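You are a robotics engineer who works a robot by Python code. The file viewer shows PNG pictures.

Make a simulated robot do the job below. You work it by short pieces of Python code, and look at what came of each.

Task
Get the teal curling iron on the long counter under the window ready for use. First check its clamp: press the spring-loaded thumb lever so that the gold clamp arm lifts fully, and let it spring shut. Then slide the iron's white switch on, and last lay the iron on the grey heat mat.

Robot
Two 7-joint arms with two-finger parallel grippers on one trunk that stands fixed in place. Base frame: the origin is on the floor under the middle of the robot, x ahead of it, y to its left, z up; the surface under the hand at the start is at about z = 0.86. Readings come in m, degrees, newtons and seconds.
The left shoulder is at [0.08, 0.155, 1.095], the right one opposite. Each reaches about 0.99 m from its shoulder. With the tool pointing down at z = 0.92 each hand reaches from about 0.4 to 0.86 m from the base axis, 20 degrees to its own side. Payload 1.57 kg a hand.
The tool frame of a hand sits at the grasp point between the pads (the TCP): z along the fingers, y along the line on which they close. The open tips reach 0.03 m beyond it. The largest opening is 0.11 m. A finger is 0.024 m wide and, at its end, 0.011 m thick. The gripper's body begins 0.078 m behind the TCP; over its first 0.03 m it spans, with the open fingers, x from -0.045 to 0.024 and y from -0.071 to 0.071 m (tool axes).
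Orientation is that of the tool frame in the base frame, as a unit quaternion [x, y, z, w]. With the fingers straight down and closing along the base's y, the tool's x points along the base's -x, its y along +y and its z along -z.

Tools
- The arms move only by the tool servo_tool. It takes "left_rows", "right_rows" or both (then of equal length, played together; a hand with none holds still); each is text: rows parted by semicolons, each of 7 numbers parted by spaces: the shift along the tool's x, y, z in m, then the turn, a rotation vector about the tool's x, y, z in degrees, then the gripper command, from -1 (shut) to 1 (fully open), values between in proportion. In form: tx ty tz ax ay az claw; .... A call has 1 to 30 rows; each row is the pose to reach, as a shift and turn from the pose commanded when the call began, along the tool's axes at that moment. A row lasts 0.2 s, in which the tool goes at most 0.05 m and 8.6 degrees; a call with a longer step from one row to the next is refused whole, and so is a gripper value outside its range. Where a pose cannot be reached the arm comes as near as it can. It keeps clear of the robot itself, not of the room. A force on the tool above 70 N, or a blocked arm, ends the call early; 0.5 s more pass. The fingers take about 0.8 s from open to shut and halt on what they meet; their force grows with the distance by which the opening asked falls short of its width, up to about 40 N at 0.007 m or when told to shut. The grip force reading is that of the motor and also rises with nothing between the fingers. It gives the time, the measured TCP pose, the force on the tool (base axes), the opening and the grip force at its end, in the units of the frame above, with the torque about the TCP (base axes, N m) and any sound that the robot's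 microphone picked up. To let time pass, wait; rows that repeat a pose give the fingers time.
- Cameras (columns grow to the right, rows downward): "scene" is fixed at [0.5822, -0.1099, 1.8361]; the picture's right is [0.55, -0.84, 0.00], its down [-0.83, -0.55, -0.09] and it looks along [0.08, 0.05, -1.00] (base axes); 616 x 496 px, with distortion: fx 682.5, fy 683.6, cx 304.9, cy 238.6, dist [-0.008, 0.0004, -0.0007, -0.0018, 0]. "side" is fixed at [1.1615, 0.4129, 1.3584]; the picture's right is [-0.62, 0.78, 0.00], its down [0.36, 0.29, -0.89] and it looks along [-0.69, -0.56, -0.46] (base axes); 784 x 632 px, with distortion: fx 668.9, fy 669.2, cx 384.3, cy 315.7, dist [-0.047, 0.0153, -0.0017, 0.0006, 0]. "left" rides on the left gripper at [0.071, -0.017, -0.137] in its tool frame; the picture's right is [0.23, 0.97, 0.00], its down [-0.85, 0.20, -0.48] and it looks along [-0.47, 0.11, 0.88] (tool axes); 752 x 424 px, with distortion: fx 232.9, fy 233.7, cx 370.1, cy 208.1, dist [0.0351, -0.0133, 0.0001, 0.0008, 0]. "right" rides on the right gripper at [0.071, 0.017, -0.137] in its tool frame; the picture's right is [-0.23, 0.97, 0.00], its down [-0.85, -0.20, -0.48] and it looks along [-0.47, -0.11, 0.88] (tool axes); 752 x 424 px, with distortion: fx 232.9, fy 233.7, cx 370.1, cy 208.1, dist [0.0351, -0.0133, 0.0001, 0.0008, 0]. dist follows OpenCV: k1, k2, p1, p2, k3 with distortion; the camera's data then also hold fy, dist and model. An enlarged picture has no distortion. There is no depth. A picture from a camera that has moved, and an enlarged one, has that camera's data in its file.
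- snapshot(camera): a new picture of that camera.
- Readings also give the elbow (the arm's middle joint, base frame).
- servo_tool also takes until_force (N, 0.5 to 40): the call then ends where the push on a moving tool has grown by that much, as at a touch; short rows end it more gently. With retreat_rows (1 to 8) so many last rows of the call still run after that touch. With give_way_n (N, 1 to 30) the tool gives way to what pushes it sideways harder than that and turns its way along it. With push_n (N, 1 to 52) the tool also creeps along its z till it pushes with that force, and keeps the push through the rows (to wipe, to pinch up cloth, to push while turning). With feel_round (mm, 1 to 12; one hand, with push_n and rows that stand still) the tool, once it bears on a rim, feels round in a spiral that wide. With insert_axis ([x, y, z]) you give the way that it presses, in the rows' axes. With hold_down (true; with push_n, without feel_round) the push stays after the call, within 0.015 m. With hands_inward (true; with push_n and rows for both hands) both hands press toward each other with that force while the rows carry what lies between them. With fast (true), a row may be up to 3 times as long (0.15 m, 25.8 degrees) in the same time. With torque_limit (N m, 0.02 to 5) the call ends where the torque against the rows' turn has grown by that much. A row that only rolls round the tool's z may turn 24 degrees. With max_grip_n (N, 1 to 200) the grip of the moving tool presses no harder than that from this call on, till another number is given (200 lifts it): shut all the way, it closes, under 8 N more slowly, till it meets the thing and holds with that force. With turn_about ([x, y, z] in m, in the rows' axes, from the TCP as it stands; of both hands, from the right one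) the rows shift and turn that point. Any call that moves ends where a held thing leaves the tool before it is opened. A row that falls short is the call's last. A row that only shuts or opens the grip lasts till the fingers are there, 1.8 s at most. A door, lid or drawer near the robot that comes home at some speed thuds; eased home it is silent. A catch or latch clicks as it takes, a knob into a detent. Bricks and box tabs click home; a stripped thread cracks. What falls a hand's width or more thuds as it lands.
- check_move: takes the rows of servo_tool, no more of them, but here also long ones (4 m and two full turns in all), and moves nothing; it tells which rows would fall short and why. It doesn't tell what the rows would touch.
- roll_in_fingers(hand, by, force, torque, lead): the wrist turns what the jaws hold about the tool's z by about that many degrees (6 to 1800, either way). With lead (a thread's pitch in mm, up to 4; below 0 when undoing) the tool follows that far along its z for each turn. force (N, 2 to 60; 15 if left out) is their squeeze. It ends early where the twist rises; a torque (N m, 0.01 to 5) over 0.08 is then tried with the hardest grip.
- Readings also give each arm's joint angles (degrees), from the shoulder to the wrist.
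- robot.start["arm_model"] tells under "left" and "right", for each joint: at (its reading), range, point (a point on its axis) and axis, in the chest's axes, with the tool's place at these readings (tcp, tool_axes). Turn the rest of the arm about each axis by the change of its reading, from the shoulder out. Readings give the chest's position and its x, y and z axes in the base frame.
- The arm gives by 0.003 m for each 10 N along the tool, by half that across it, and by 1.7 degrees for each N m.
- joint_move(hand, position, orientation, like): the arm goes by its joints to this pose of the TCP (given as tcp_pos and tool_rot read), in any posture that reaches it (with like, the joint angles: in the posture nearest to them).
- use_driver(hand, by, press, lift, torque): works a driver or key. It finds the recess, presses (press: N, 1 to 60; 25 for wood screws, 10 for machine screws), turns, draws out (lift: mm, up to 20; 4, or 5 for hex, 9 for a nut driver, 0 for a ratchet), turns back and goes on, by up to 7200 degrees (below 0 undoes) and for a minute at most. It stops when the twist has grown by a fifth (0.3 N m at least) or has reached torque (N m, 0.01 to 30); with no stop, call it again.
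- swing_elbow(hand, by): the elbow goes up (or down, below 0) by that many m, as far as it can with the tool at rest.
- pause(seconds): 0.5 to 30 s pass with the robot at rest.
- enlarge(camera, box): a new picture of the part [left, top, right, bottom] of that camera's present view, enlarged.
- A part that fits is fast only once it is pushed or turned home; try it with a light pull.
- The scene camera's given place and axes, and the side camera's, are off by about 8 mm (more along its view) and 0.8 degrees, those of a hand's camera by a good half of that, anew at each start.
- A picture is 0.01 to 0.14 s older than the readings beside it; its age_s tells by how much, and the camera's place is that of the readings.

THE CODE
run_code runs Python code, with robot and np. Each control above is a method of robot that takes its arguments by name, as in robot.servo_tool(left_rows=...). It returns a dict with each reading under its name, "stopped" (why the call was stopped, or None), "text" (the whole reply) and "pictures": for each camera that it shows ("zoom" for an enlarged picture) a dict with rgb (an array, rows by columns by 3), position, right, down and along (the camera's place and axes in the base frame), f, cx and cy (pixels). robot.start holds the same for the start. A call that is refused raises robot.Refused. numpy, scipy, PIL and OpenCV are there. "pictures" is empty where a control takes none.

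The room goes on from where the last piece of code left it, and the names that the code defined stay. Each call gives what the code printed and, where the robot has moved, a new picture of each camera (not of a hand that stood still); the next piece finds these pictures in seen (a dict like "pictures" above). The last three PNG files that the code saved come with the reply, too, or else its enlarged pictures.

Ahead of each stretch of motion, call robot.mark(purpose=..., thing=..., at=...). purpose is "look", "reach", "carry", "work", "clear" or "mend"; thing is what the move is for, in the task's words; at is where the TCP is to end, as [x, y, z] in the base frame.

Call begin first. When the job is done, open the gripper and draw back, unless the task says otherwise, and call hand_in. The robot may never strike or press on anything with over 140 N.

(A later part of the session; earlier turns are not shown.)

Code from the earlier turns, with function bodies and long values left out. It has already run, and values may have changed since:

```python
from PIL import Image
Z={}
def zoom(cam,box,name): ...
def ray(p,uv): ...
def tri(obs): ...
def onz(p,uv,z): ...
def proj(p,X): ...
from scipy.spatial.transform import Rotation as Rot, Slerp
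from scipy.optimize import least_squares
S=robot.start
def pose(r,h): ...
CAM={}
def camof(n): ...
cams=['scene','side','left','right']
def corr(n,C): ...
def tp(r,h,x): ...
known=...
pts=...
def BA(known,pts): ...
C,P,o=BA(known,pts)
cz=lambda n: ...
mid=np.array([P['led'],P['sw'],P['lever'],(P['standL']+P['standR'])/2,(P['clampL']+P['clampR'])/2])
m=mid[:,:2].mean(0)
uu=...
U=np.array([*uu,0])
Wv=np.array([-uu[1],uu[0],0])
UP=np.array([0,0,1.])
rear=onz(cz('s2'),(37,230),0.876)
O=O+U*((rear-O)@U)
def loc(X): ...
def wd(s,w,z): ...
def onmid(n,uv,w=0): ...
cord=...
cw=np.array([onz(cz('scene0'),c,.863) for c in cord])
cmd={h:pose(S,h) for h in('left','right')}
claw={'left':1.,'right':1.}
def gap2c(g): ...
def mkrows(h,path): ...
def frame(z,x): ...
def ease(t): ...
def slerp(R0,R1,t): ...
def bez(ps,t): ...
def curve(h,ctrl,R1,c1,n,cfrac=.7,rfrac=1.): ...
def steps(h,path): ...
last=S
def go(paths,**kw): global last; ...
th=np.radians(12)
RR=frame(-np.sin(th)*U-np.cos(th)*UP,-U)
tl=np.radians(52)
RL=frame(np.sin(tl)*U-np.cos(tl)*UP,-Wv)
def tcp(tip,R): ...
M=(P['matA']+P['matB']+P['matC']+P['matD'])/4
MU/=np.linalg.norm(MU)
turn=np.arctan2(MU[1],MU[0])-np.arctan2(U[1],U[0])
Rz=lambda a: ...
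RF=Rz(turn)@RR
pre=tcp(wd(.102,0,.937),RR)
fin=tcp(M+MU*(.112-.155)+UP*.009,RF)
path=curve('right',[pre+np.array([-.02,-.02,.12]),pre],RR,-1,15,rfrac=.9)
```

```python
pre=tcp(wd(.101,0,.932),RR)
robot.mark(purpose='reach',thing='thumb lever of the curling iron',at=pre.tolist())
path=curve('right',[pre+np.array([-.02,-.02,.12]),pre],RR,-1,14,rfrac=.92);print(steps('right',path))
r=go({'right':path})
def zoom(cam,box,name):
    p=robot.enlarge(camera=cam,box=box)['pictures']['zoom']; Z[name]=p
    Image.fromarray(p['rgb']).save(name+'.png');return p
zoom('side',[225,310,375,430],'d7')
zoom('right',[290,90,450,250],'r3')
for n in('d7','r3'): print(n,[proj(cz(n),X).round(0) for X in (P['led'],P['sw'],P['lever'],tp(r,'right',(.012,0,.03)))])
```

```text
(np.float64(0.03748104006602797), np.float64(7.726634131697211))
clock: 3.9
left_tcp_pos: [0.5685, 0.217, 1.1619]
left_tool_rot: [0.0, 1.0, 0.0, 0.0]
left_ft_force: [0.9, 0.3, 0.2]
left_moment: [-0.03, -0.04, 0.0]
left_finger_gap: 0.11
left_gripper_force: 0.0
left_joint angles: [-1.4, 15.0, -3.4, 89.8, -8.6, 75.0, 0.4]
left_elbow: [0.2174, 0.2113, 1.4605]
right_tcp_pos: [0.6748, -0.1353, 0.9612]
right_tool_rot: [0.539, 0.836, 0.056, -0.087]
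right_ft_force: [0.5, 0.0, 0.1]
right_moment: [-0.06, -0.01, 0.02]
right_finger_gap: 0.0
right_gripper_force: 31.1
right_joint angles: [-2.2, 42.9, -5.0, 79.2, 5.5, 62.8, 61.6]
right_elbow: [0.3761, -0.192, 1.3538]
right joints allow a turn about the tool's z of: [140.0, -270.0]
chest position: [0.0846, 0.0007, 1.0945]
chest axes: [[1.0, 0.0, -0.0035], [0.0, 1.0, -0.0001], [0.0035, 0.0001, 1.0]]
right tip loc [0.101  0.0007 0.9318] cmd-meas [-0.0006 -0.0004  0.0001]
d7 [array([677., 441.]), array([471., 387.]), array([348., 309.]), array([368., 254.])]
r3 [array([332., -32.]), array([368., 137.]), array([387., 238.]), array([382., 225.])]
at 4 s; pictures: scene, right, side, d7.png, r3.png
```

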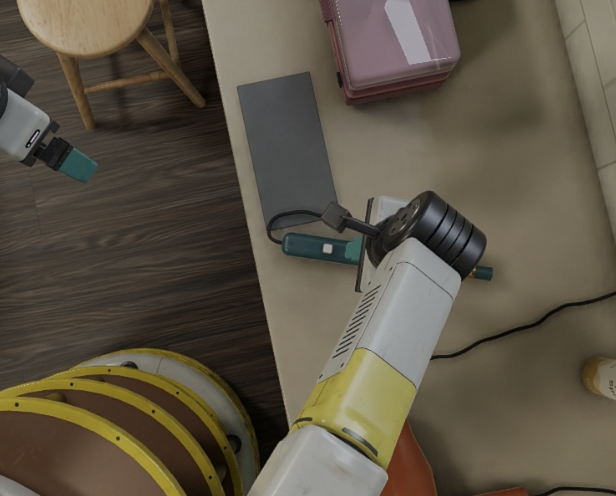

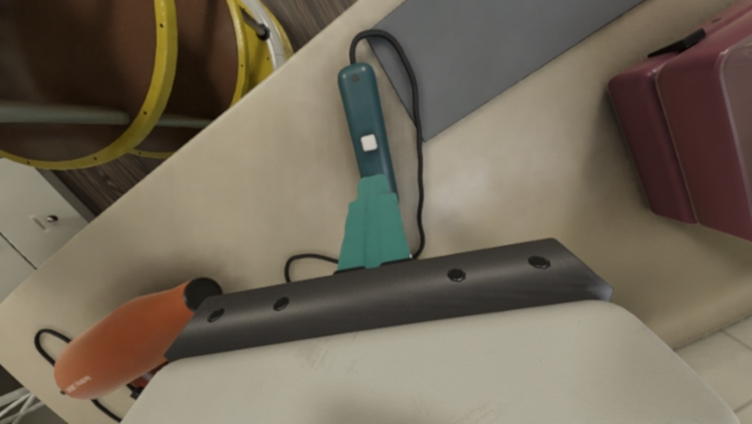

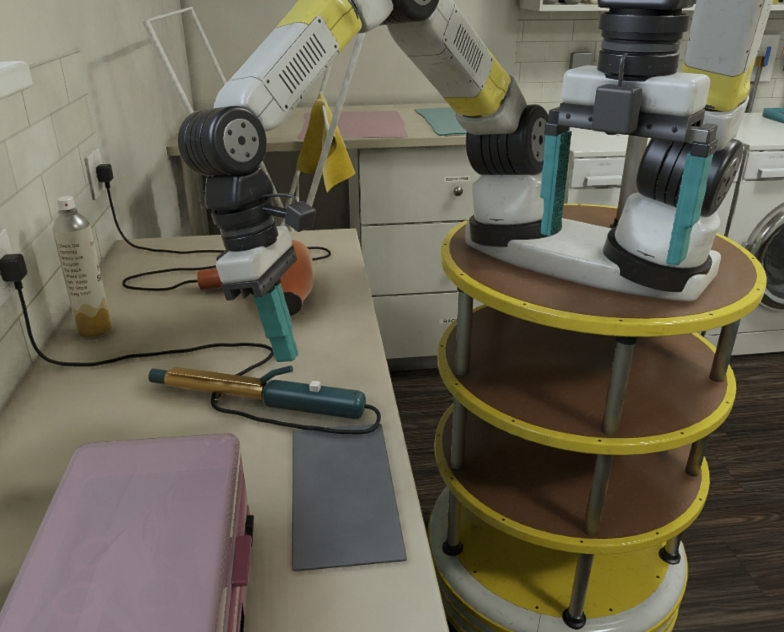

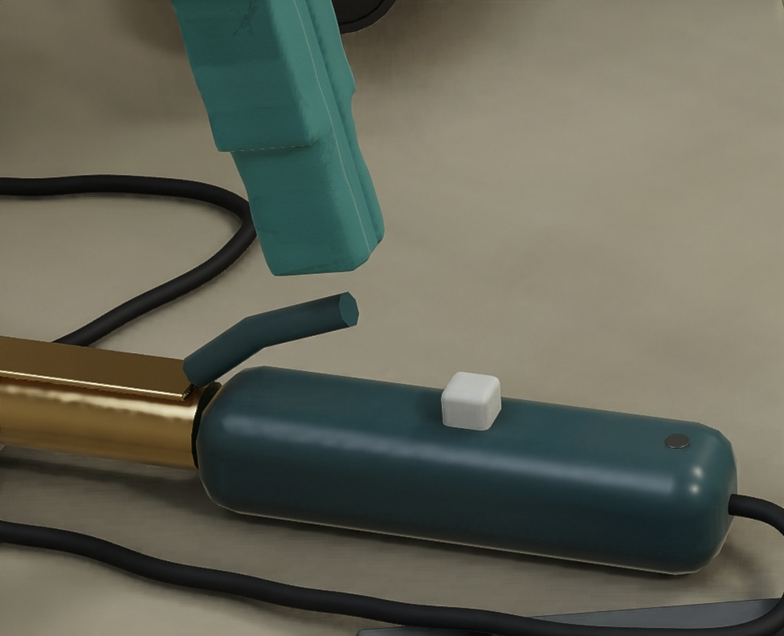

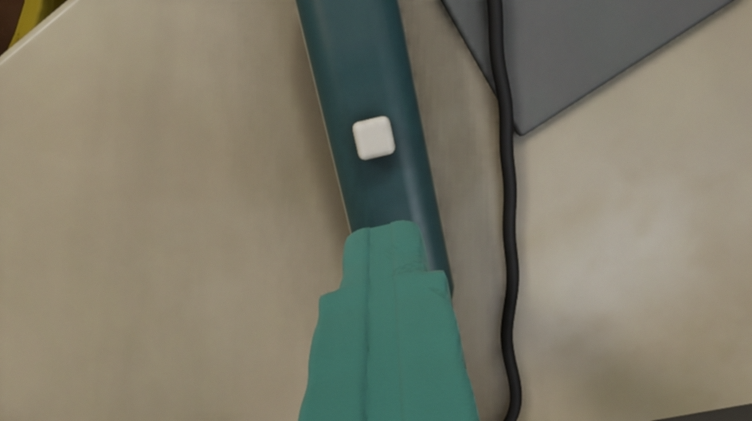

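```python
w0=.001
prof=[(.101,.927),(.101,.9215),(.0985,.917),(.0962,.9125),(.0945,.908),(.0933,.9045),(.0926,.9015),(.0922,.899),(.092,.897),(.092,.8955)]
path=[(tcp(wd(s,w0,z),RR),RR,-1) for s,z in prof]
robot.mark(purpose='work',thing='thumb lever of the curling iron',at=path[-1][0].tolist())
r=go({'right':path},until_force=14)
zoom('side',[135,290,385,440],'d8')
zoom('side',[235,330,345,420],'d9')
```

```text
clock: 6.2
left_tcp_pos: [0.5686, 0.2171, 1.1619]
left_tool_rot: [0.0, 1.0, 0.0, 0.0]
left_ft_force: [0.2, -0.1, 0.5]
left_moment: [0.04, 0.01, -0.02]
left_finger_gap: 0.11
left_gripper_force: 0.0
left_joint angles: [-1.4, 15.0, -3.4, 89.8, -8.6, 75.0, 0.3]
left_elbow: [0.2197, 0.2126, 1.4563]
right_tcp_pos: [0.6717, -0.1293, 0.9386]
right_tool_rot: [0.539, 0.836, 0.055, -0.083]
right_ft_force: [0.5, -1.9, 3.8]
right_moment: [-0.05, -0.02, 0.0]
right_finger_gap: 0.0
right_gripper_force: 31.0
right_joint angles: [-2.7, 44.2, -5.1, 81.2, 5.6, 59.3, 61.8]
right_elbow: [0.3802, -0.1863, 1.3498]
right joints allow a turn about the tool's z of: [140.0, -270.0]
chest position: [0.0845, 0.0007, 1.0945]
chest axes: [[1.0, 0.0, -0.0034], [0.0, 1.0, -0.0001], [0.0034, 0.0001, 1.0]]
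heard: thud
stopped in row 9 (right hand): the force on the tool changed by as much as was asked; the commanded pose now lies on the row's line, as far along as the tool got
right tip loc [0.0945 0.0004 0.9092] cmd-meas [0. 0. 0.]
at 6 s; pictures: scene, right, side, d8.png, d9.png
```

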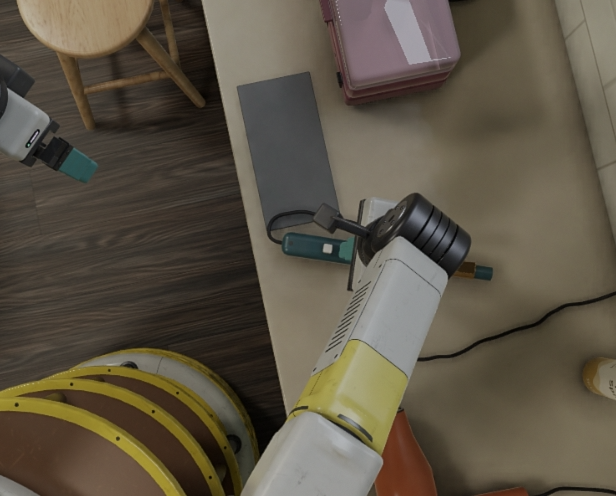

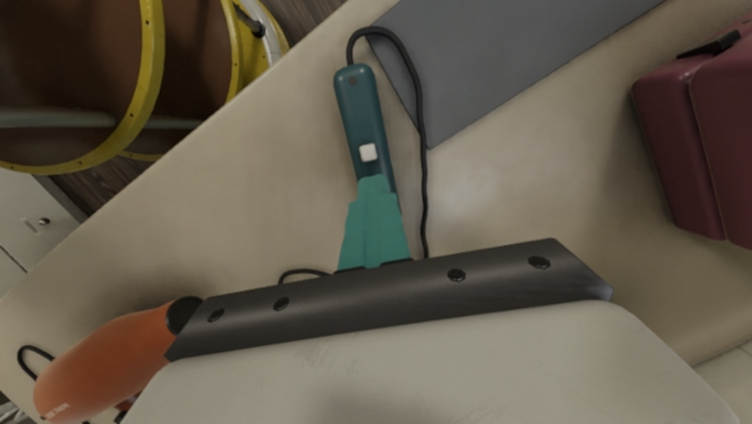

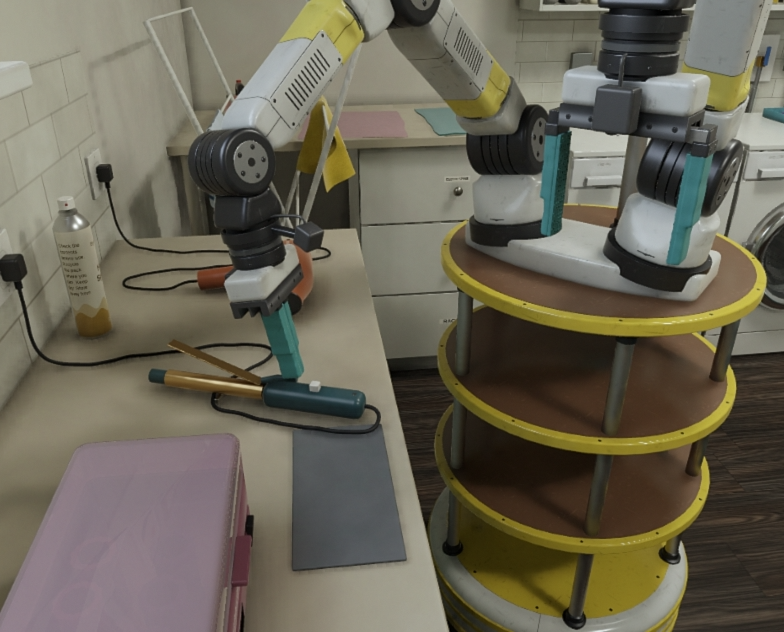

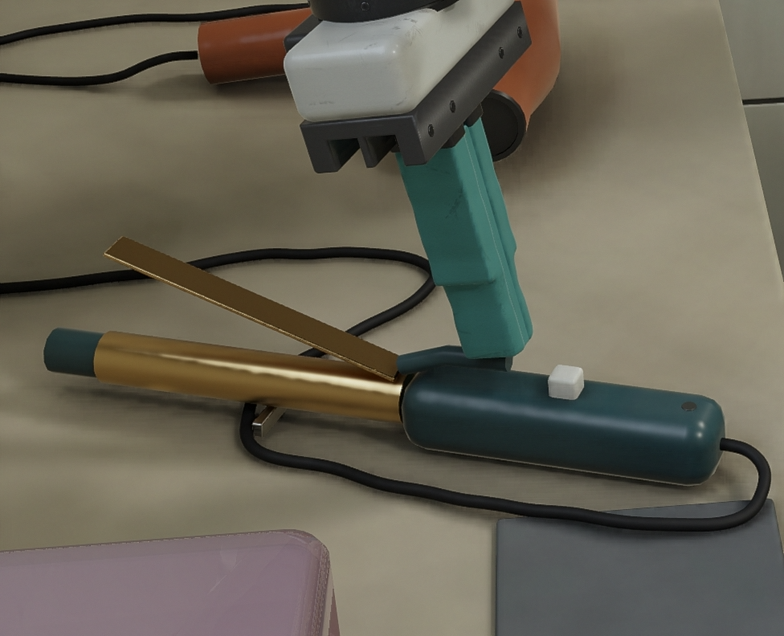

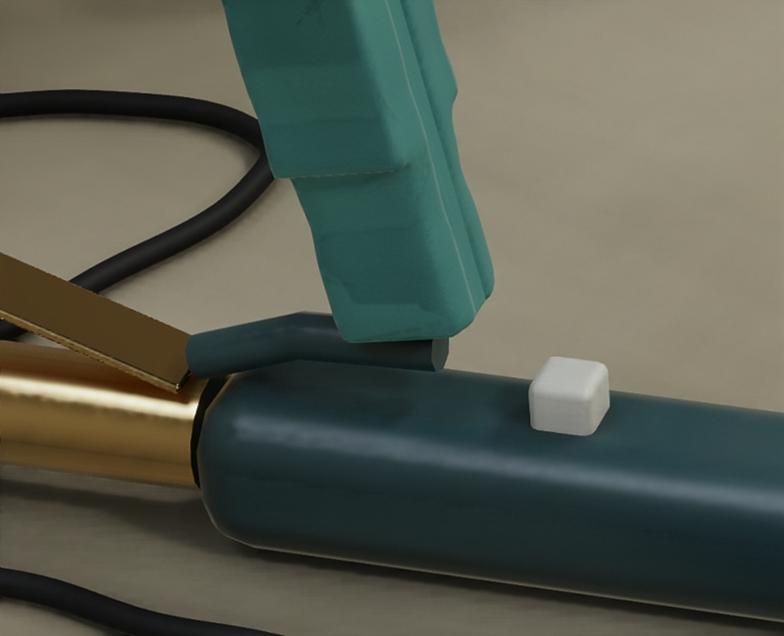

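```python
a=onmid('d8',(105,252),.007);b=onmid('d8',(394,378),.007);print(a,b,np.degrees(np.arctan2(a[2]-b[2],a[0]-b[0])))
print('lever end',onmid('d9',(440,352)),'knee',onmid('d9',(302,337)),'base',onmid('d9',(192,356)))
print('led',proj(cz('d8'),P['led']),'sw',proj(cz('d8'),P['sw']))
print('tip pred',[proj(cz('d9'),tp(r,'right',x)).round(0) for x in [(.012,0,.03),(-.012,.011,.03),(.012,.011,.03)]])
```

```text
[0.2631 0.007  0.9349] [0.1382 0.007  0.8914] 19.177261597566922
lever end [0.0898 0.     0.9015] knee [0.1165 0.     0.9008] base [0.1386 0.     0.8935]
led [689.0208 406.1   ] sw [565.7564 374.1308]
tip pred [array([473., 310.]), array([329., 349.]), array([451., 342.])]
at 6 s; pictures: none, as the robot has not moved
```

```python
cg=gap2c(.052)
path=[(tcp(wd(s,w0,z),RR),RR,c) for s,z,c in [(.101,.926,-1),(.107,.933,cg),(.112,.933,cg)]]
robot.mark(purpose='clear',thing='thumb lever of the curling iron',at=path[-1][0].tolist())
r=go({'right':path})
zoom('side',[135,290,385,440],'d10')
zoom('right',[280,60,480,280],'r4')
for n in('d10','r4'): print(n,[proj(cz(n),X).round(0) for X in (P['led'],P['sw'],P['lever'],P['clampL'])])
```

```text
clock: 7.1
left_tcp_pos: [0.5686, 0.2169, 1.1619]
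left_tool_rot: [0.0, 1.0, 0.0, 0.0]
left_ft_force: [0.7, 0.2, 0.0]
left_moment: [-0.01, -0.02, -0.04]
left_finger_gap: 0.11
left_gripper_force: 0.1
left_joint angles: [-1.4, 14.9, -3.4, 89.9, -8.6, 75.0, 0.4]
left_elbow: [0.2178, 0.212, 1.4577]
right_tcp_pos: [0.6788, -0.1444, 0.9591]
right_tool_rot: [0.539, 0.835, 0.058, -0.094]
right_ft_force: [-0.2, -0.2, 0.3]
right_moment: [0.04, 0.01, -0.02]
right_finger_gap: 0.0519
right_gripper_force: 0.2
right_joint angles: [-1.0, 44.1, -4.9, 77.0, 6.1, 64.5, 60.5]
right_elbow: [0.3771, -0.195, 1.3455]
right joints allow a turn about the tool's z of: [140.0, -270.0]
chest position: [0.0848, 0.0007, 1.0945]
chest axes: [[1.0, 0.0001, -0.0036], [-0.0001, 1.0, 0.0], [0.0036, 0.0, 1.0]]
right tip loc [0.1105 0.0004 0.9298] cmd-meas [ 0.0009 -0.0009  0.0032]
d10 [array([689., 406.]), array([566., 374.]), array([492., 327.]), array([107., 341.])]
r4 [array([319.,   9.]), array([345., 134.]), array([358., 208.]), array([439., 497.])]
at 7 s; pictures: scene, right, side, d10.png, r4.png
```

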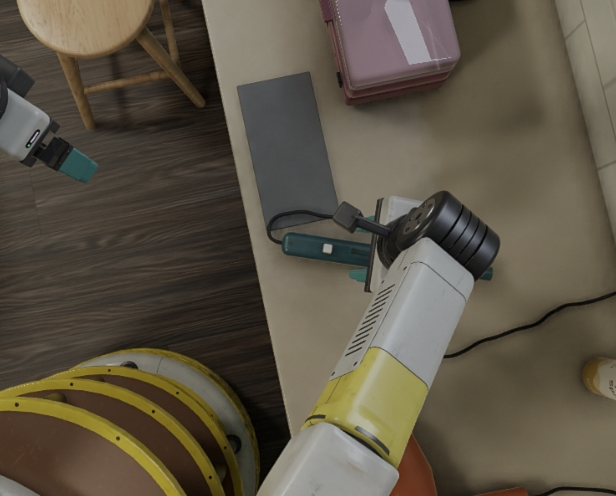

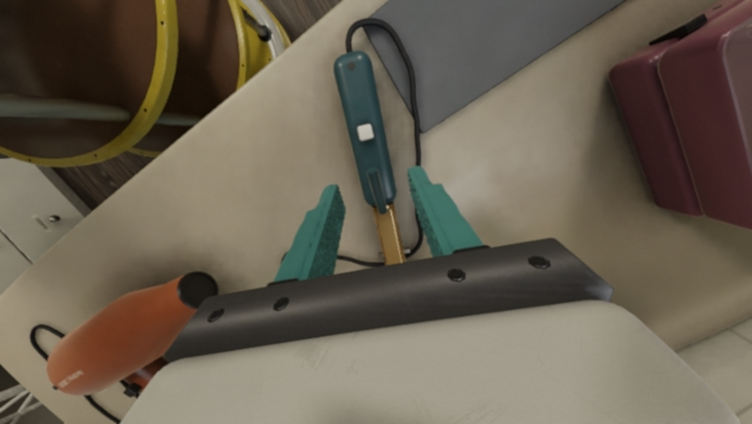

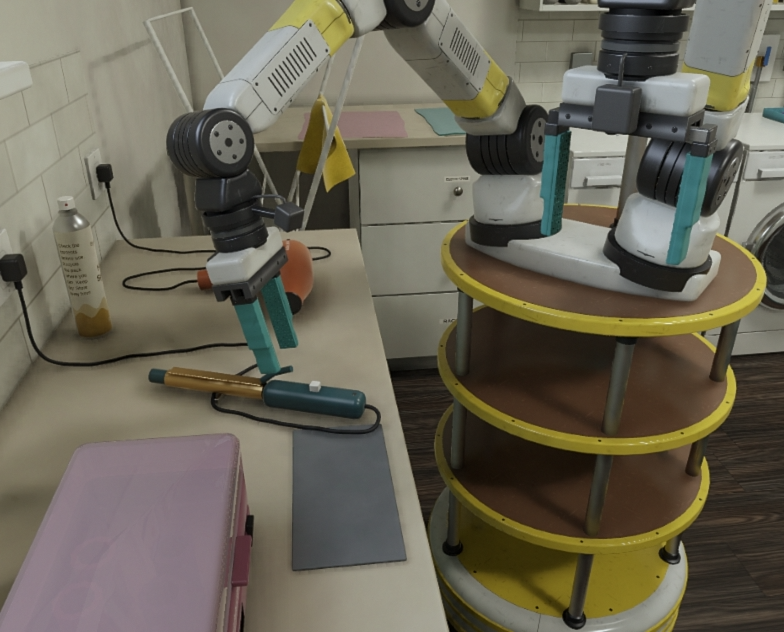

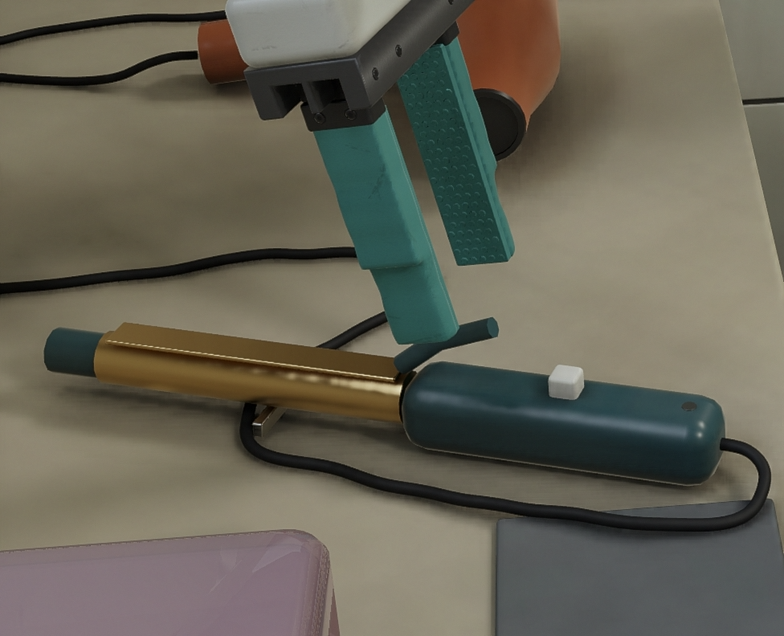

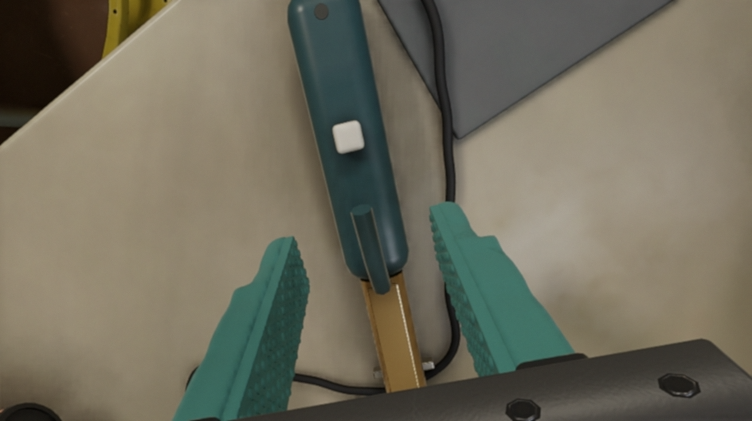

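```python
cmd['right']=pose(last,'right')
tl=np.radians(55)
RL=frame(np.sin(tl)*U-np.cos(tl)*UP,-Wv)
g=tcp(wd(.111,.001,.8672),RR)
lp=tcp(wd(.047,.0005,.906),RL)
n=14
pl=curve('left',[lp-.09*U+.07*UP,lp],RL,-1,n,rfrac=.9)
pr=curve('right',[g],RR,cg,7)
pr+=[(g,RR,cg)]+[(g,RR,-1)]*(n-8)
print(steps('left',pl),steps('right',pr))
chk=robot.check_move(left_rows=mkrows('left',pl),right_rows=mkrows('right',pr))['text'];print(chk)
if 'every row is in reach' in chk:
    robot.mark(purpose='reach',thing="curling iron's handle (right hand) and its white switch (left hand)",at=g.tolist())
    r=go({'left':pl,'right':pr})
    zoom('side',[245,330,385,440],'d11')
    zoom('right',[280,60,480,280],'r5')
    zoom('left',[290,100,490,260],'l5')
```

```text
(np.float64(0.04249148675255286), np.float64(7.098445521153235)) (np.float64(0.01331395559733829), np.float64(0.15773003061783425))
every row is in reach
clock: 10.8
left_tcp_pos: [0.638, -0.0608, 0.9242]
left_tool_rot: [-0.187, 0.868, -0.45, 0.098]
left_ft_force: [-0.2, 1.1, 0.5]
left_moment: [0.05, 0.0, 0.01]
left_finger_gap: 0.0001
left_gripper_force: 28.0
left_joint angles: [30.4, 52.7, 44.9, 113.0, 66.7, 9.0, -48.4]
left_elbow: [0.3748, 0.3301, 1.2863]
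right_tcp_pos: [0.6796, -0.1437, 0.8972]
right_tool_rot: [0.537, 0.837, 0.056, -0.089]
right_ft_force: [0.3, -0.9, -0.8]
right_moment: [-0.13, -0.1, -0.04]
right_finger_gap: 0.0332
right_gripper_force: 40.2
right_joint angles: [-0.4, 48.6, -5.0, 79.4, 6.2, 57.2, 59.0]
right_elbow: [0.3983, -0.1939, 1.3241]
left joints allow a turn about the tool's z of: [260.0, -230.0]
right joints allow a turn about the tool's z of: [140.0, -270.0]
chest position: [0.0847, -0.0007, 1.0946]
chest axes: [[1.0, 0.0, -0.004], [0.0, 1.0, -0.0001], [0.004, 0.0001, 1.0]]
left tip loc [ 0.0486 -0.002   0.9069] cmd-meas [ 0.0015  0.0025 -0.001 ]
right tip loc [0.1105 0.0015 0.8679] cmd-meas [-0.0003 -0.0006 -0.0007]
at 11 s; pictures: scene, right, left, side, d11.png, r5.png, l5.png
```

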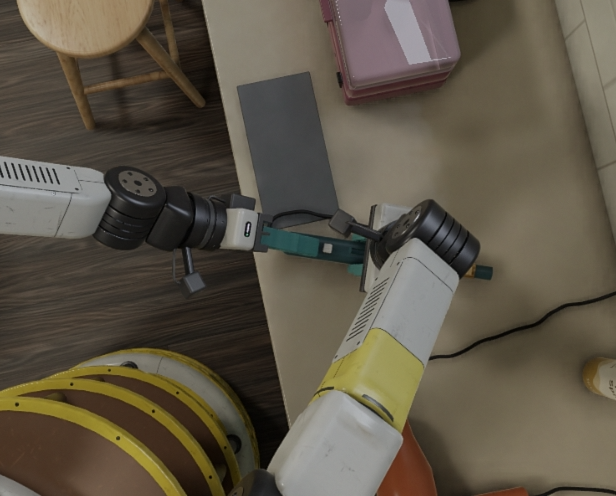

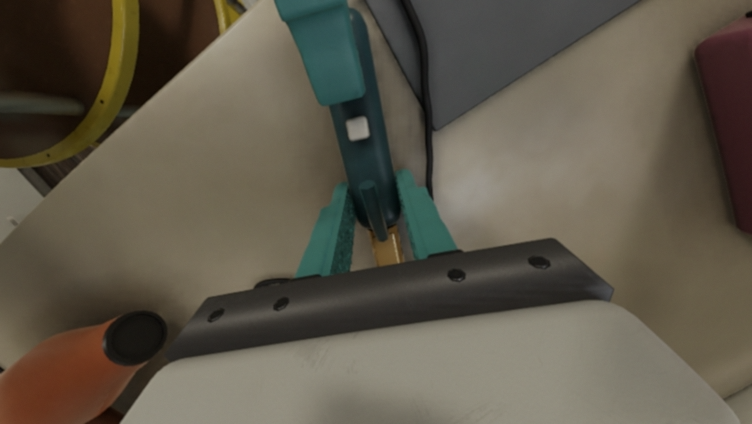

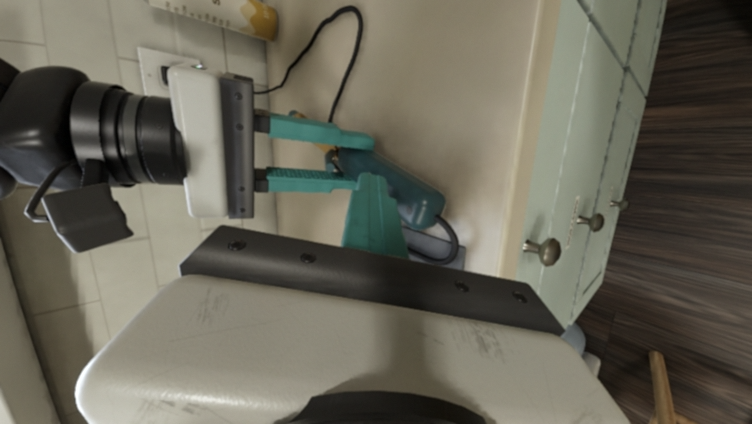

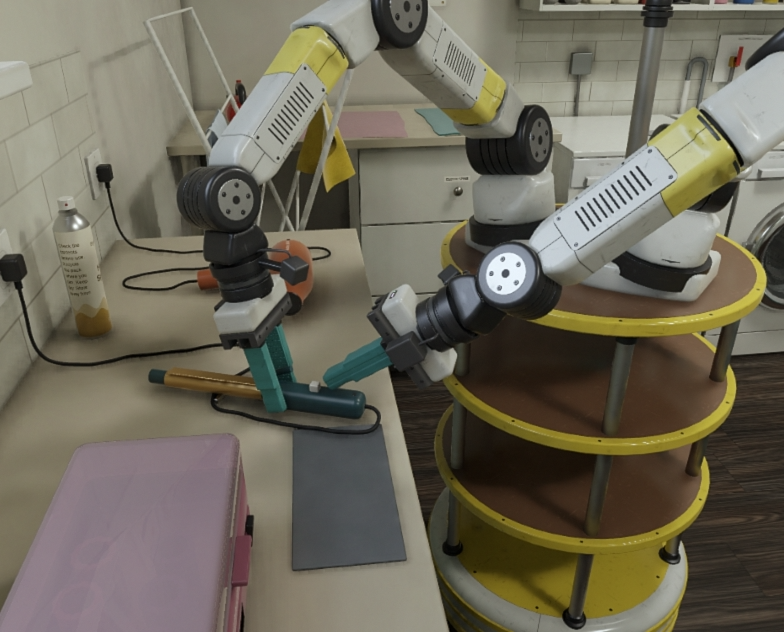

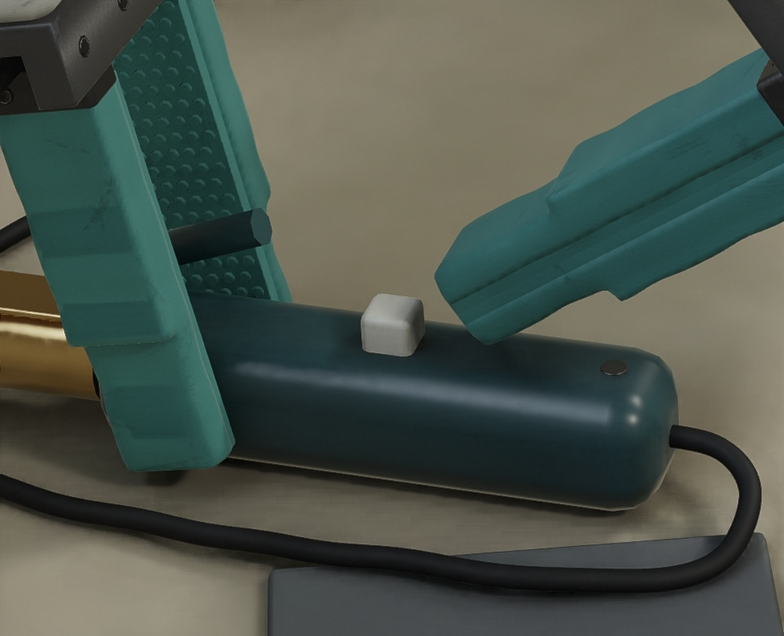

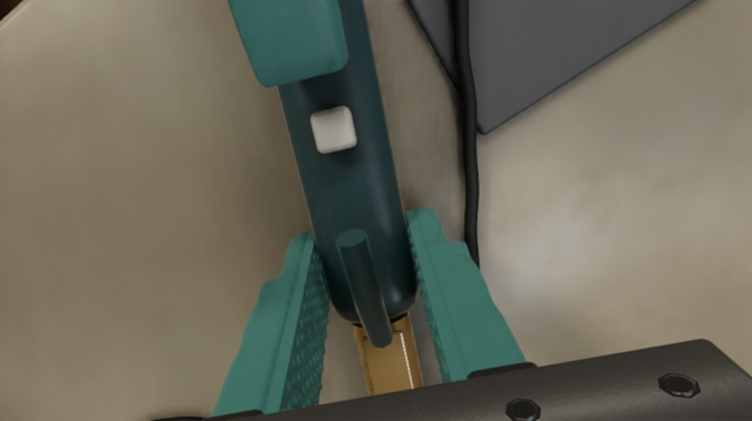

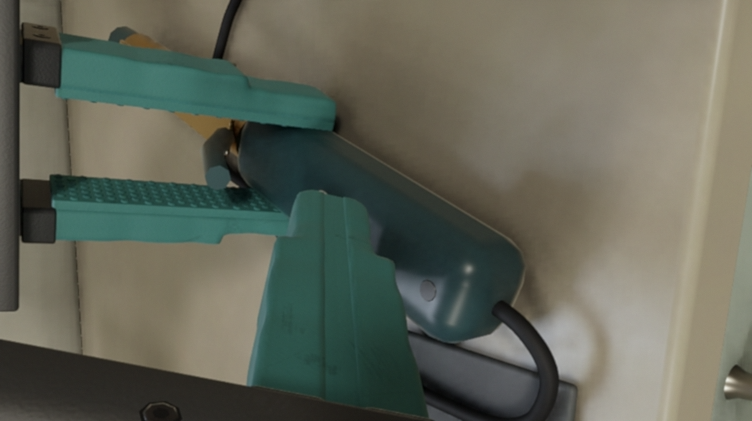

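```python
for n in('d11','r5'):
    print(n,'left tip',[proj(cz(n),tp(r,'left',x)).round(0) for x in [(-.012,0,.03),(-.012,.011,.03),(-.012,-.011,.03),(.012,-.011,.03)]])
    print(n,[proj(cz(n),X).round(0) for X in (P['led'],P['sw'],P['lever'])])
print('seam',onmid('d11',(450,305),.010),'low',onmid('d11',(487,345),.009))
print('sw',loc(tri([(cz('d11'),(394,309)),(cz('r5'),(333,130))])[0]))
```

```text
d11 left tip [array([448., 315.]), array([477., 352.]), array([419., 277.]), array([453., 222.])]
d11 [array([614., 366.]), array([392., 309.]), array([260., 225.])]
r5 left tip [array([342.,  55.]), array([340.,  38.]), array([345.,  75.]), array([257.,  97.])]
r5 [array([285., -57.]), array([324., 128.]), array([342., 236.])]
seam [0.048  0.01   0.9096] low [0.0402 0.009  0.8996]
sw [0.0656 0.002  0.9007]
at 11 s; pictures: none, as the robot has not moved
```

```python
prof=[(.051,.9035),(.055,.902),(.059,.9015),(.062,.9015),(.065,.9015),(.0675,.9015),(.070,.9015),(.072,.9015),(.074,.9015),(.076,.9015),(.078,.9015)]
path=[(tcp(wd(s,.001,z),RL),RL,-1) for s,z in prof]
robot.mark(purpose='work',thing="curling iron's white switch",at=path[-1][0].tolist())
r=go({'left':path},until_force=10)
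zoom('side',[245,330,385,440],'d12')
zoom('right',[280,60,480,280],'r6')
zoom('left',[290,100,490,290],'l6')
```

```text
clock: 13.0
left_tcp_pos: [0.6471, -0.0746, 0.9206]
left_tool_rot: [-0.187, 0.869, -0.448, 0.096]
left_ft_force: [-1.0, 0.6, 1.3]
left_moment: [-0.02, -0.02, 0.02]
left_finger_gap: 0.0001
left_gripper_force: 28.0
left_joint angles: [27.6, 53.8, 44.0, 110.9, 66.5, 8.4, -47.2]
left_elbow: [0.3871, 0.3139, 1.282]
right_tcp_pos: [0.6822, -0.1478, 0.8976]
right_tool_rot: [0.539, 0.836, 0.056, -0.087]
right_ft_force: [0.5, 0.4, 0.4]
right_moment: [-0.29, -0.17, 0.0]
right_finger_gap: 0.0332
right_gripper_force: 40.1
right_joint angles: [-0.2, 48.7, -5.1, 79.1, 6.2, 57.2, 59.0]
right_elbow: [0.3997, -0.1942, 1.3222]
left joints allow a turn about the tool's z of: [260.0, -230.0]
chest position: [0.0846, -0.0008, 1.0946]
chest axes: [[1.0, 0.0, -0.004], [0.0, 1.0, -0.0001], [0.004, 0.0001, 1.0]]
stopped in row 8 (left hand): the force on the tool changed by as much as was asked; the commanded pose now lies on the row's line, as far along as the tool got
left tip loc [0.0649 0.0005 0.9032] cmd-meas [0. 0. 0.]
at 13 s; pictures: scene, right, left, side, d12.png, r6.png, l6.png
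```

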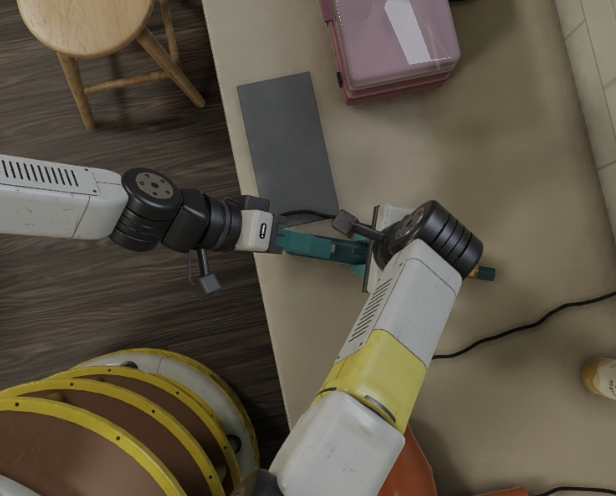

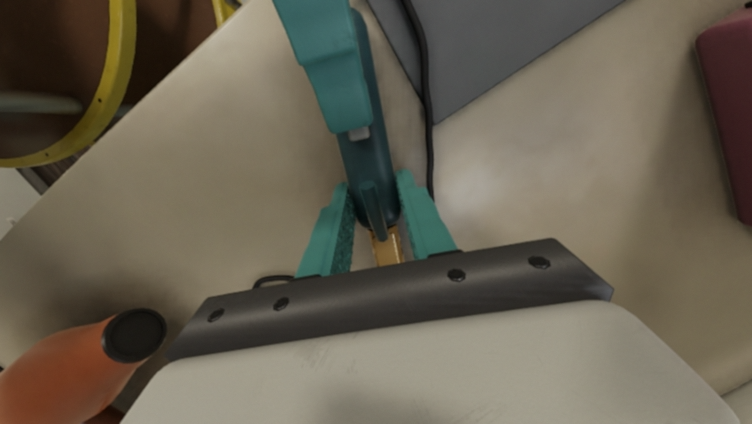

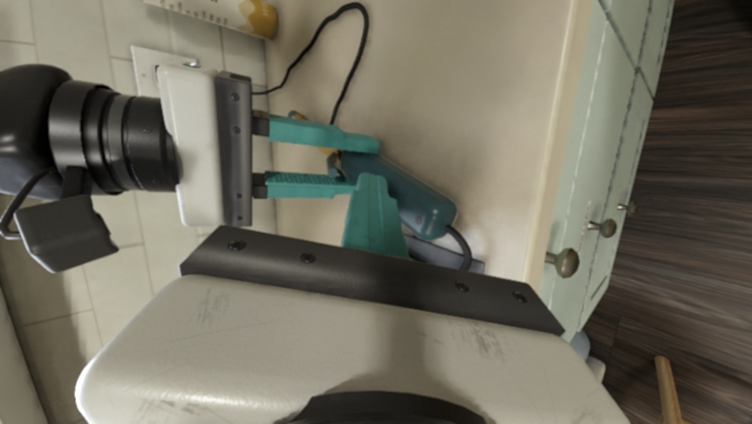

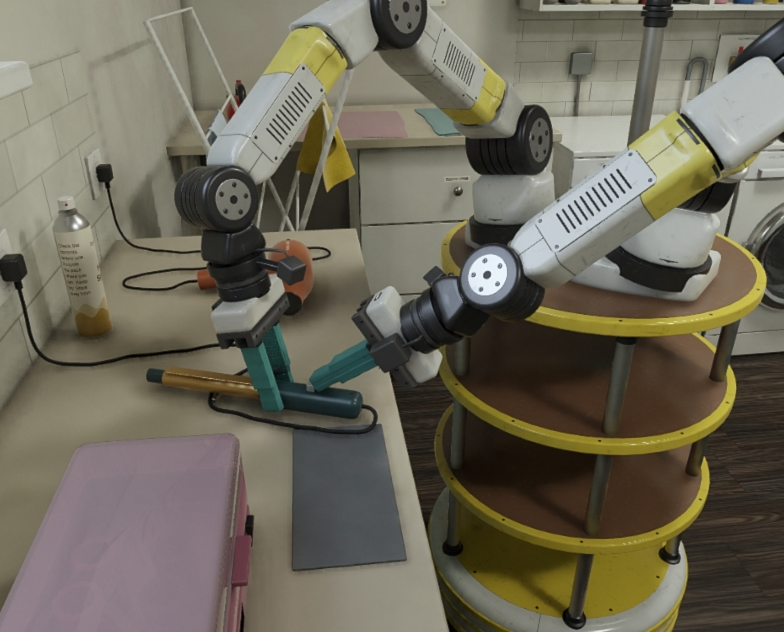

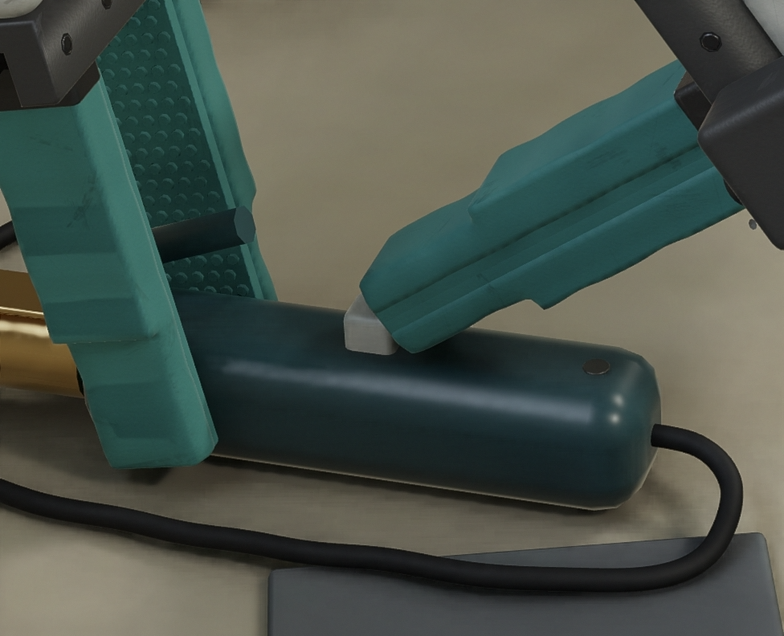

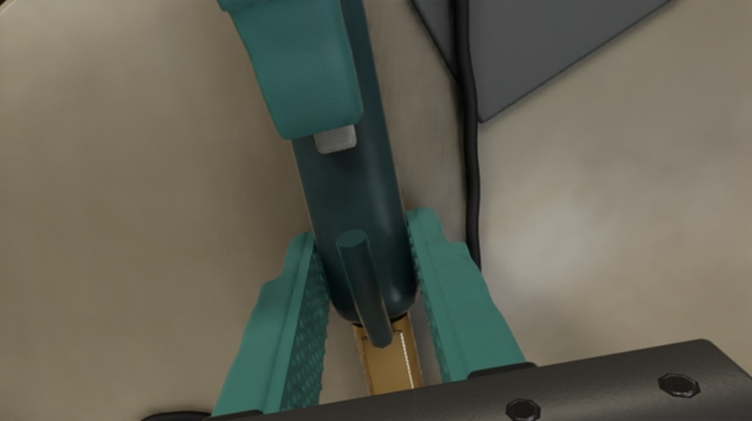

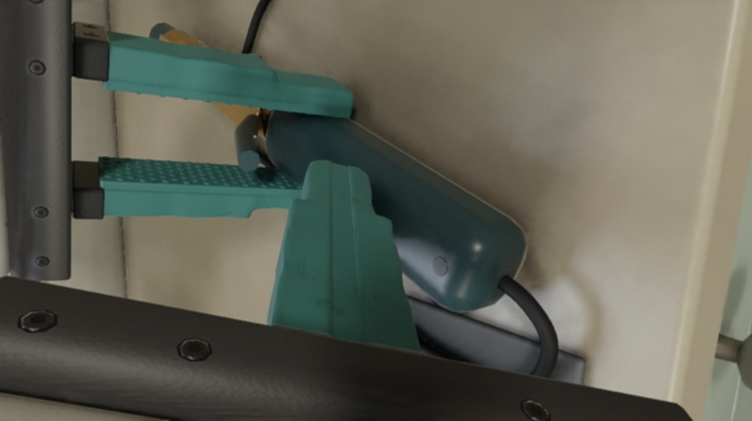

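```python
Z['scene1']=seen['scene'];Z['side1']=seen['side'];Z['left1']=seen['left']
print('right cam corner',loc(tri([(cz('side1'),(307,279)),(cz('left1'),(133,232))])[0]),tri([(cz('side1'),(307,279)),(cz('left1'),(133,232))])[1])
print('lens',loc(tp(r,'right',(.071,.017,-.137))))
print('sw front top',onmid('d12',(345,316),.007),'lever',onmid('d12',(244,225),.001),'led',onmid('d12',(597,367),.001))
tl=np.radians(47)
RL2=frame(np.sin(tl)*U-np.cos(tl)*UP,-Wv)
e=tcp(wd(.0875,.001,.905),RL2)
for x in [(0,-.071,-.078),(0,-.071,-.108),(0,-.06,-.125)]: print('left body corner',loc(e+RL2@np.array(x)))
prof=[(.0635,.911,.25),(.069,.917,.55),(.078,.917,.85),(.083,.915,1)]
path=[]
for s,z,t in prof:
    R=slerp(cmd['left'][1],RL2,t);path.append((tcp(wd(s,.001,z),R),R,-1))
print(robot.check_move(left_rows=mkrows('left',path+[(e,RL2,-1),(tcp(wd(.068,.001,.904),RL2),RL2,-1)]))['text'])
```

```text
right cam corner [0.0634 0.0105 1.0426] [0.0055 0.0055]
lens [0.0803 0.0193 1.0463]
sw front top [0.0742 0.007  0.9009] lever [0.0995 0.001  0.9177] led [0.0172 0.001  0.8921]
left body corner [0.0569 0.001  1.0306]
left body corner [0.035 0.001 1.051]
left body corner [0.0151 0.001  1.0546]
every row is in reach
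at 13 s; pictures: scene, side
```

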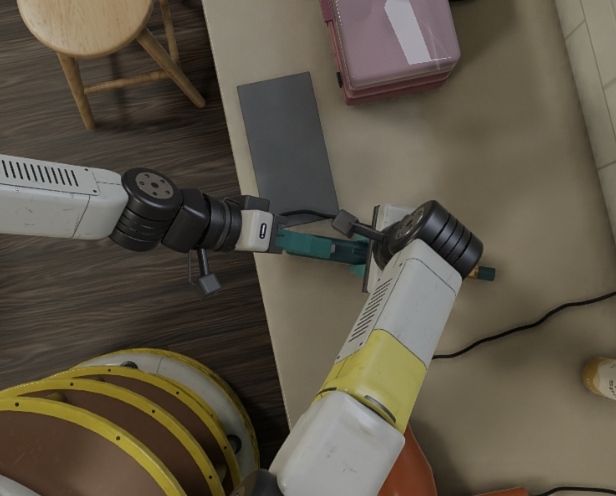

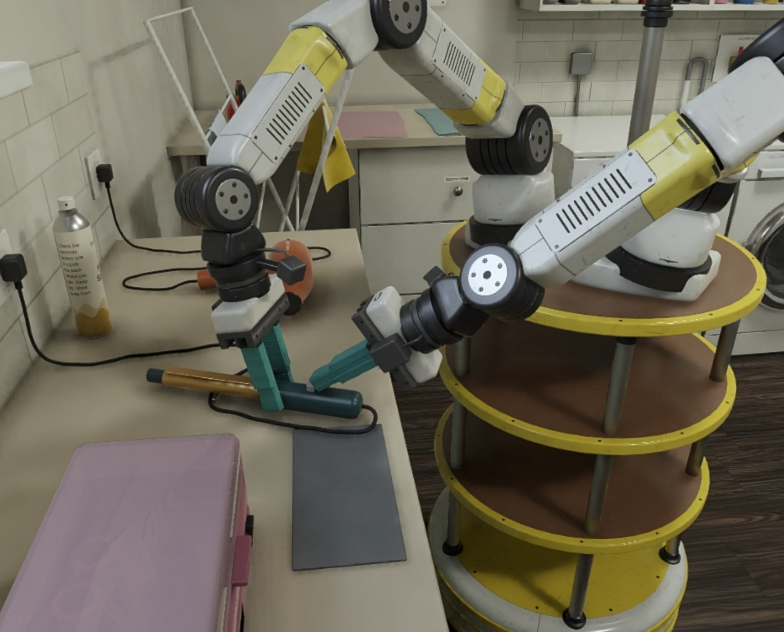

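```python
prof=[(.0635,.910),(.068,.9155),(.077,.9165),(.083,.9145)]
path=[(tcp(wd(s,.001,z),RL),RL,-1) for s,z in prof]
robot.mark(purpose='reach',thing="curling iron's white switch",at=path[-1][0].tolist())
r=go({'left':path},until_force=8)
zoom('side',[245,330,385,440],'d13')
zoom('side',[220,230,440,430],'d14')
```

```text
clock: 14.5
left_tcp_pos: [0.6545, -0.0919, 0.9311]
left_tool_rot: [-0.188, 0.866, -0.454, 0.097]
left_ft_force: [-0.3, 0.1, -0.2]
left_moment: [-0.01, 0.0, 0.0]
left_finger_gap: 0.0001
left_gripper_force: 28.0
left_joint angles: [25.7, 53.7, 44.4, 109.4, 66.9, 8.1, -45.7]
left_elbow: [0.3877, 0.3066, 1.2827]
right_tcp_pos: [0.6821, -0.1476, 0.8977]
right_tool_rot: [0.539, 0.836, 0.056, -0.086]
right_ft_force: [-0.5, 0.0, -0.8]
right_moment: [-0.14, -0.11, 0.01]
right_finger_gap: 0.0332
right_gripper_force: 40.3
right_joint angles: [-0.3, 48.7, -5.2, 79.2, 6.2, 57.2, 59.1]
right_elbow: [0.3997, -0.1942, 1.3222]
left joints allow a turn about the tool's z of: [260.0, -230.0]
chest position: [0.0848, -0.0009, 1.0945]
chest axes: [[1.0, 0.0001, -0.0041], [-0.0001, 1.0, 0.0], [0.0041, 0.0, 1.0]]
left tip loc [0.0839 0.0001 0.914 ] cmd-meas [0.0004 0.0011 0.0006]
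at 15 s; pictures: scene, left, side, d13.png, d14.png
```

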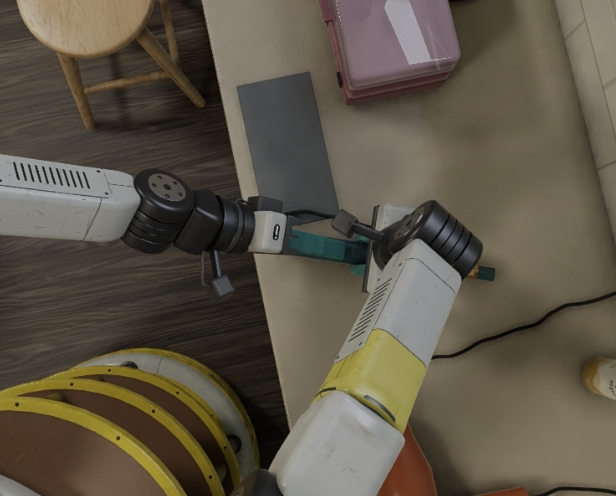

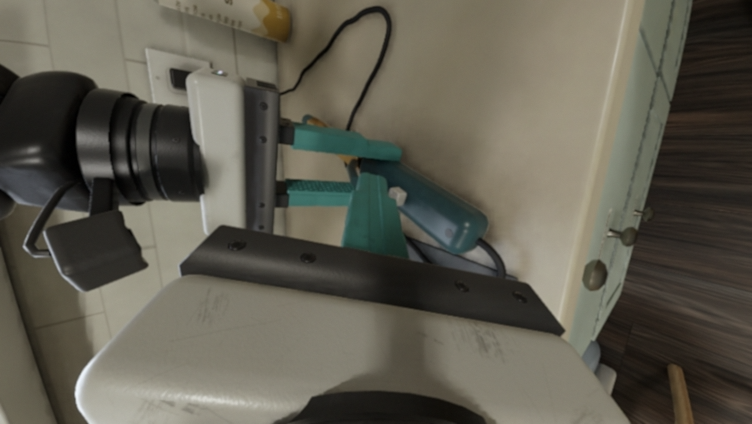

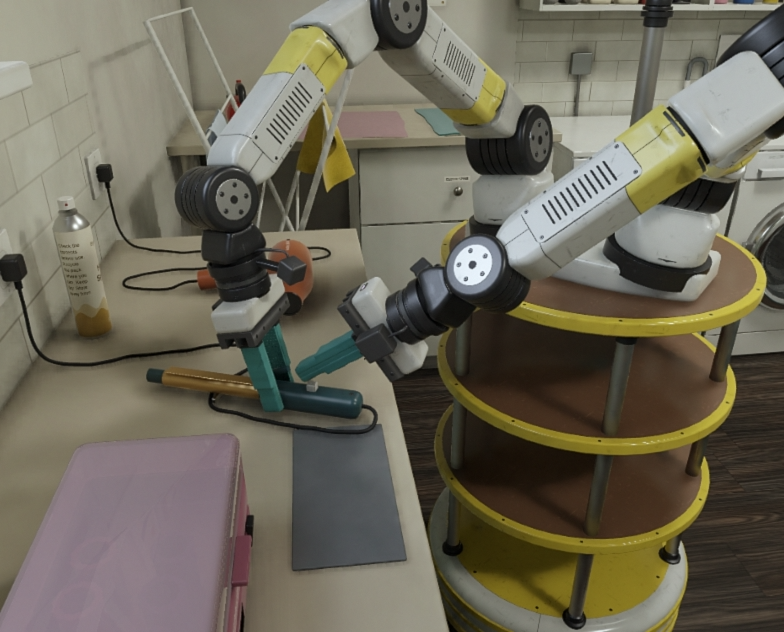

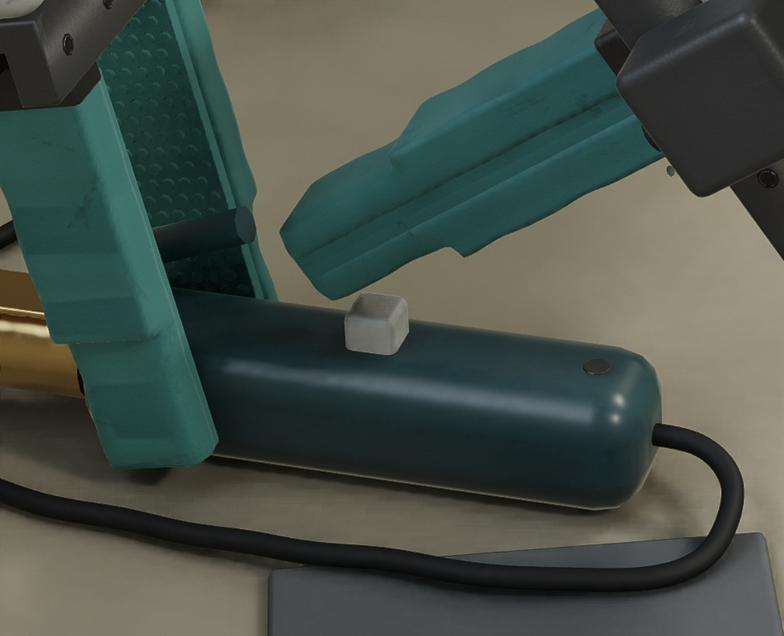

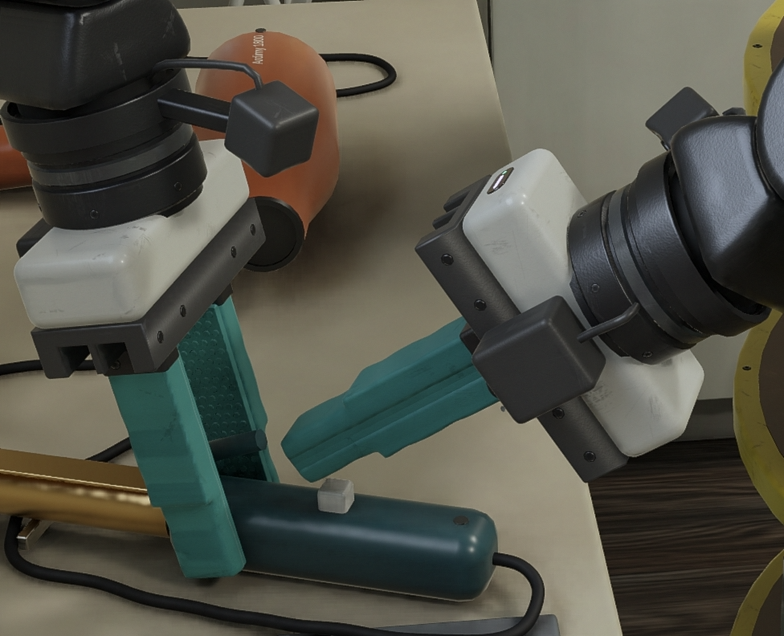

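```python
prof=[(.086,.9105),(.088,.907),(.0885,.9048),(.086,.904),(.083,.9037),(.080,.9035),(.0775,.9035),(.075,.9035),(.073,.9035),(.071,.9035),(.069,.9035),(.067,.9035)]
path=[(tcp(wd(s,.001,z),RL),RL,-1) for s,z in prof]
robot.mark(purpose='work',thing="curling iron's white switch",at=path[-1][0].tolist())
r=go({'left':path},until_force=11)
zoom('side',[245,330,385,440],'d15')
zoom('left',[290,100,490,290],'l7')
```

```text
clock: 17.4
left_tcp_pos: [0.6478, -0.0766, 0.921]
left_tool_rot: [-0.188, 0.864, -0.456, 0.098]
left_ft_force: [0.0, 0.8, 5.6]
left_moment: [-0.04, -0.05, 0.02]
left_finger_gap: 0.0001
left_gripper_force: 28.1
left_joint angles: [29.5, 55.6, 46.6, 111.0, 66.2, 6.9, -48.2]
left_elbow: [0.3887, 0.3275, 1.2685]
right_tcp_pos: [0.6821, -0.1475, 0.8976]
right_tool_rot: [0.539, 0.836, 0.056, -0.086]
right_ft_force: [-1.3, 0.2, -0.7]
right_moment: [-0.59, -0.33, -0.05]
right_finger_gap: 0.0332
right_gripper_force: 39.9
right_joint angles: [-0.3, 48.7, -5.2, 79.1, 6.2, 57.2, 59.1]
right_elbow: [0.3992, -0.1911, 1.3242]
left joints allow a turn about the tool's z of: [260.0, -230.0]
chest position: [0.0844, -0.0007, 1.0946]
chest axes: [[1.0, 0.0, -0.0037], [0.0, 1.0, -0.0002], [0.0037, 0.0002, 1.0]]
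heard: click
left tip loc [0.0673 0.0004 0.9041] cmd-meas [ 0.0005  0.0003 -0.0003]
at 17 s; pictures: scene, left, side, d15.png, l7.png
```

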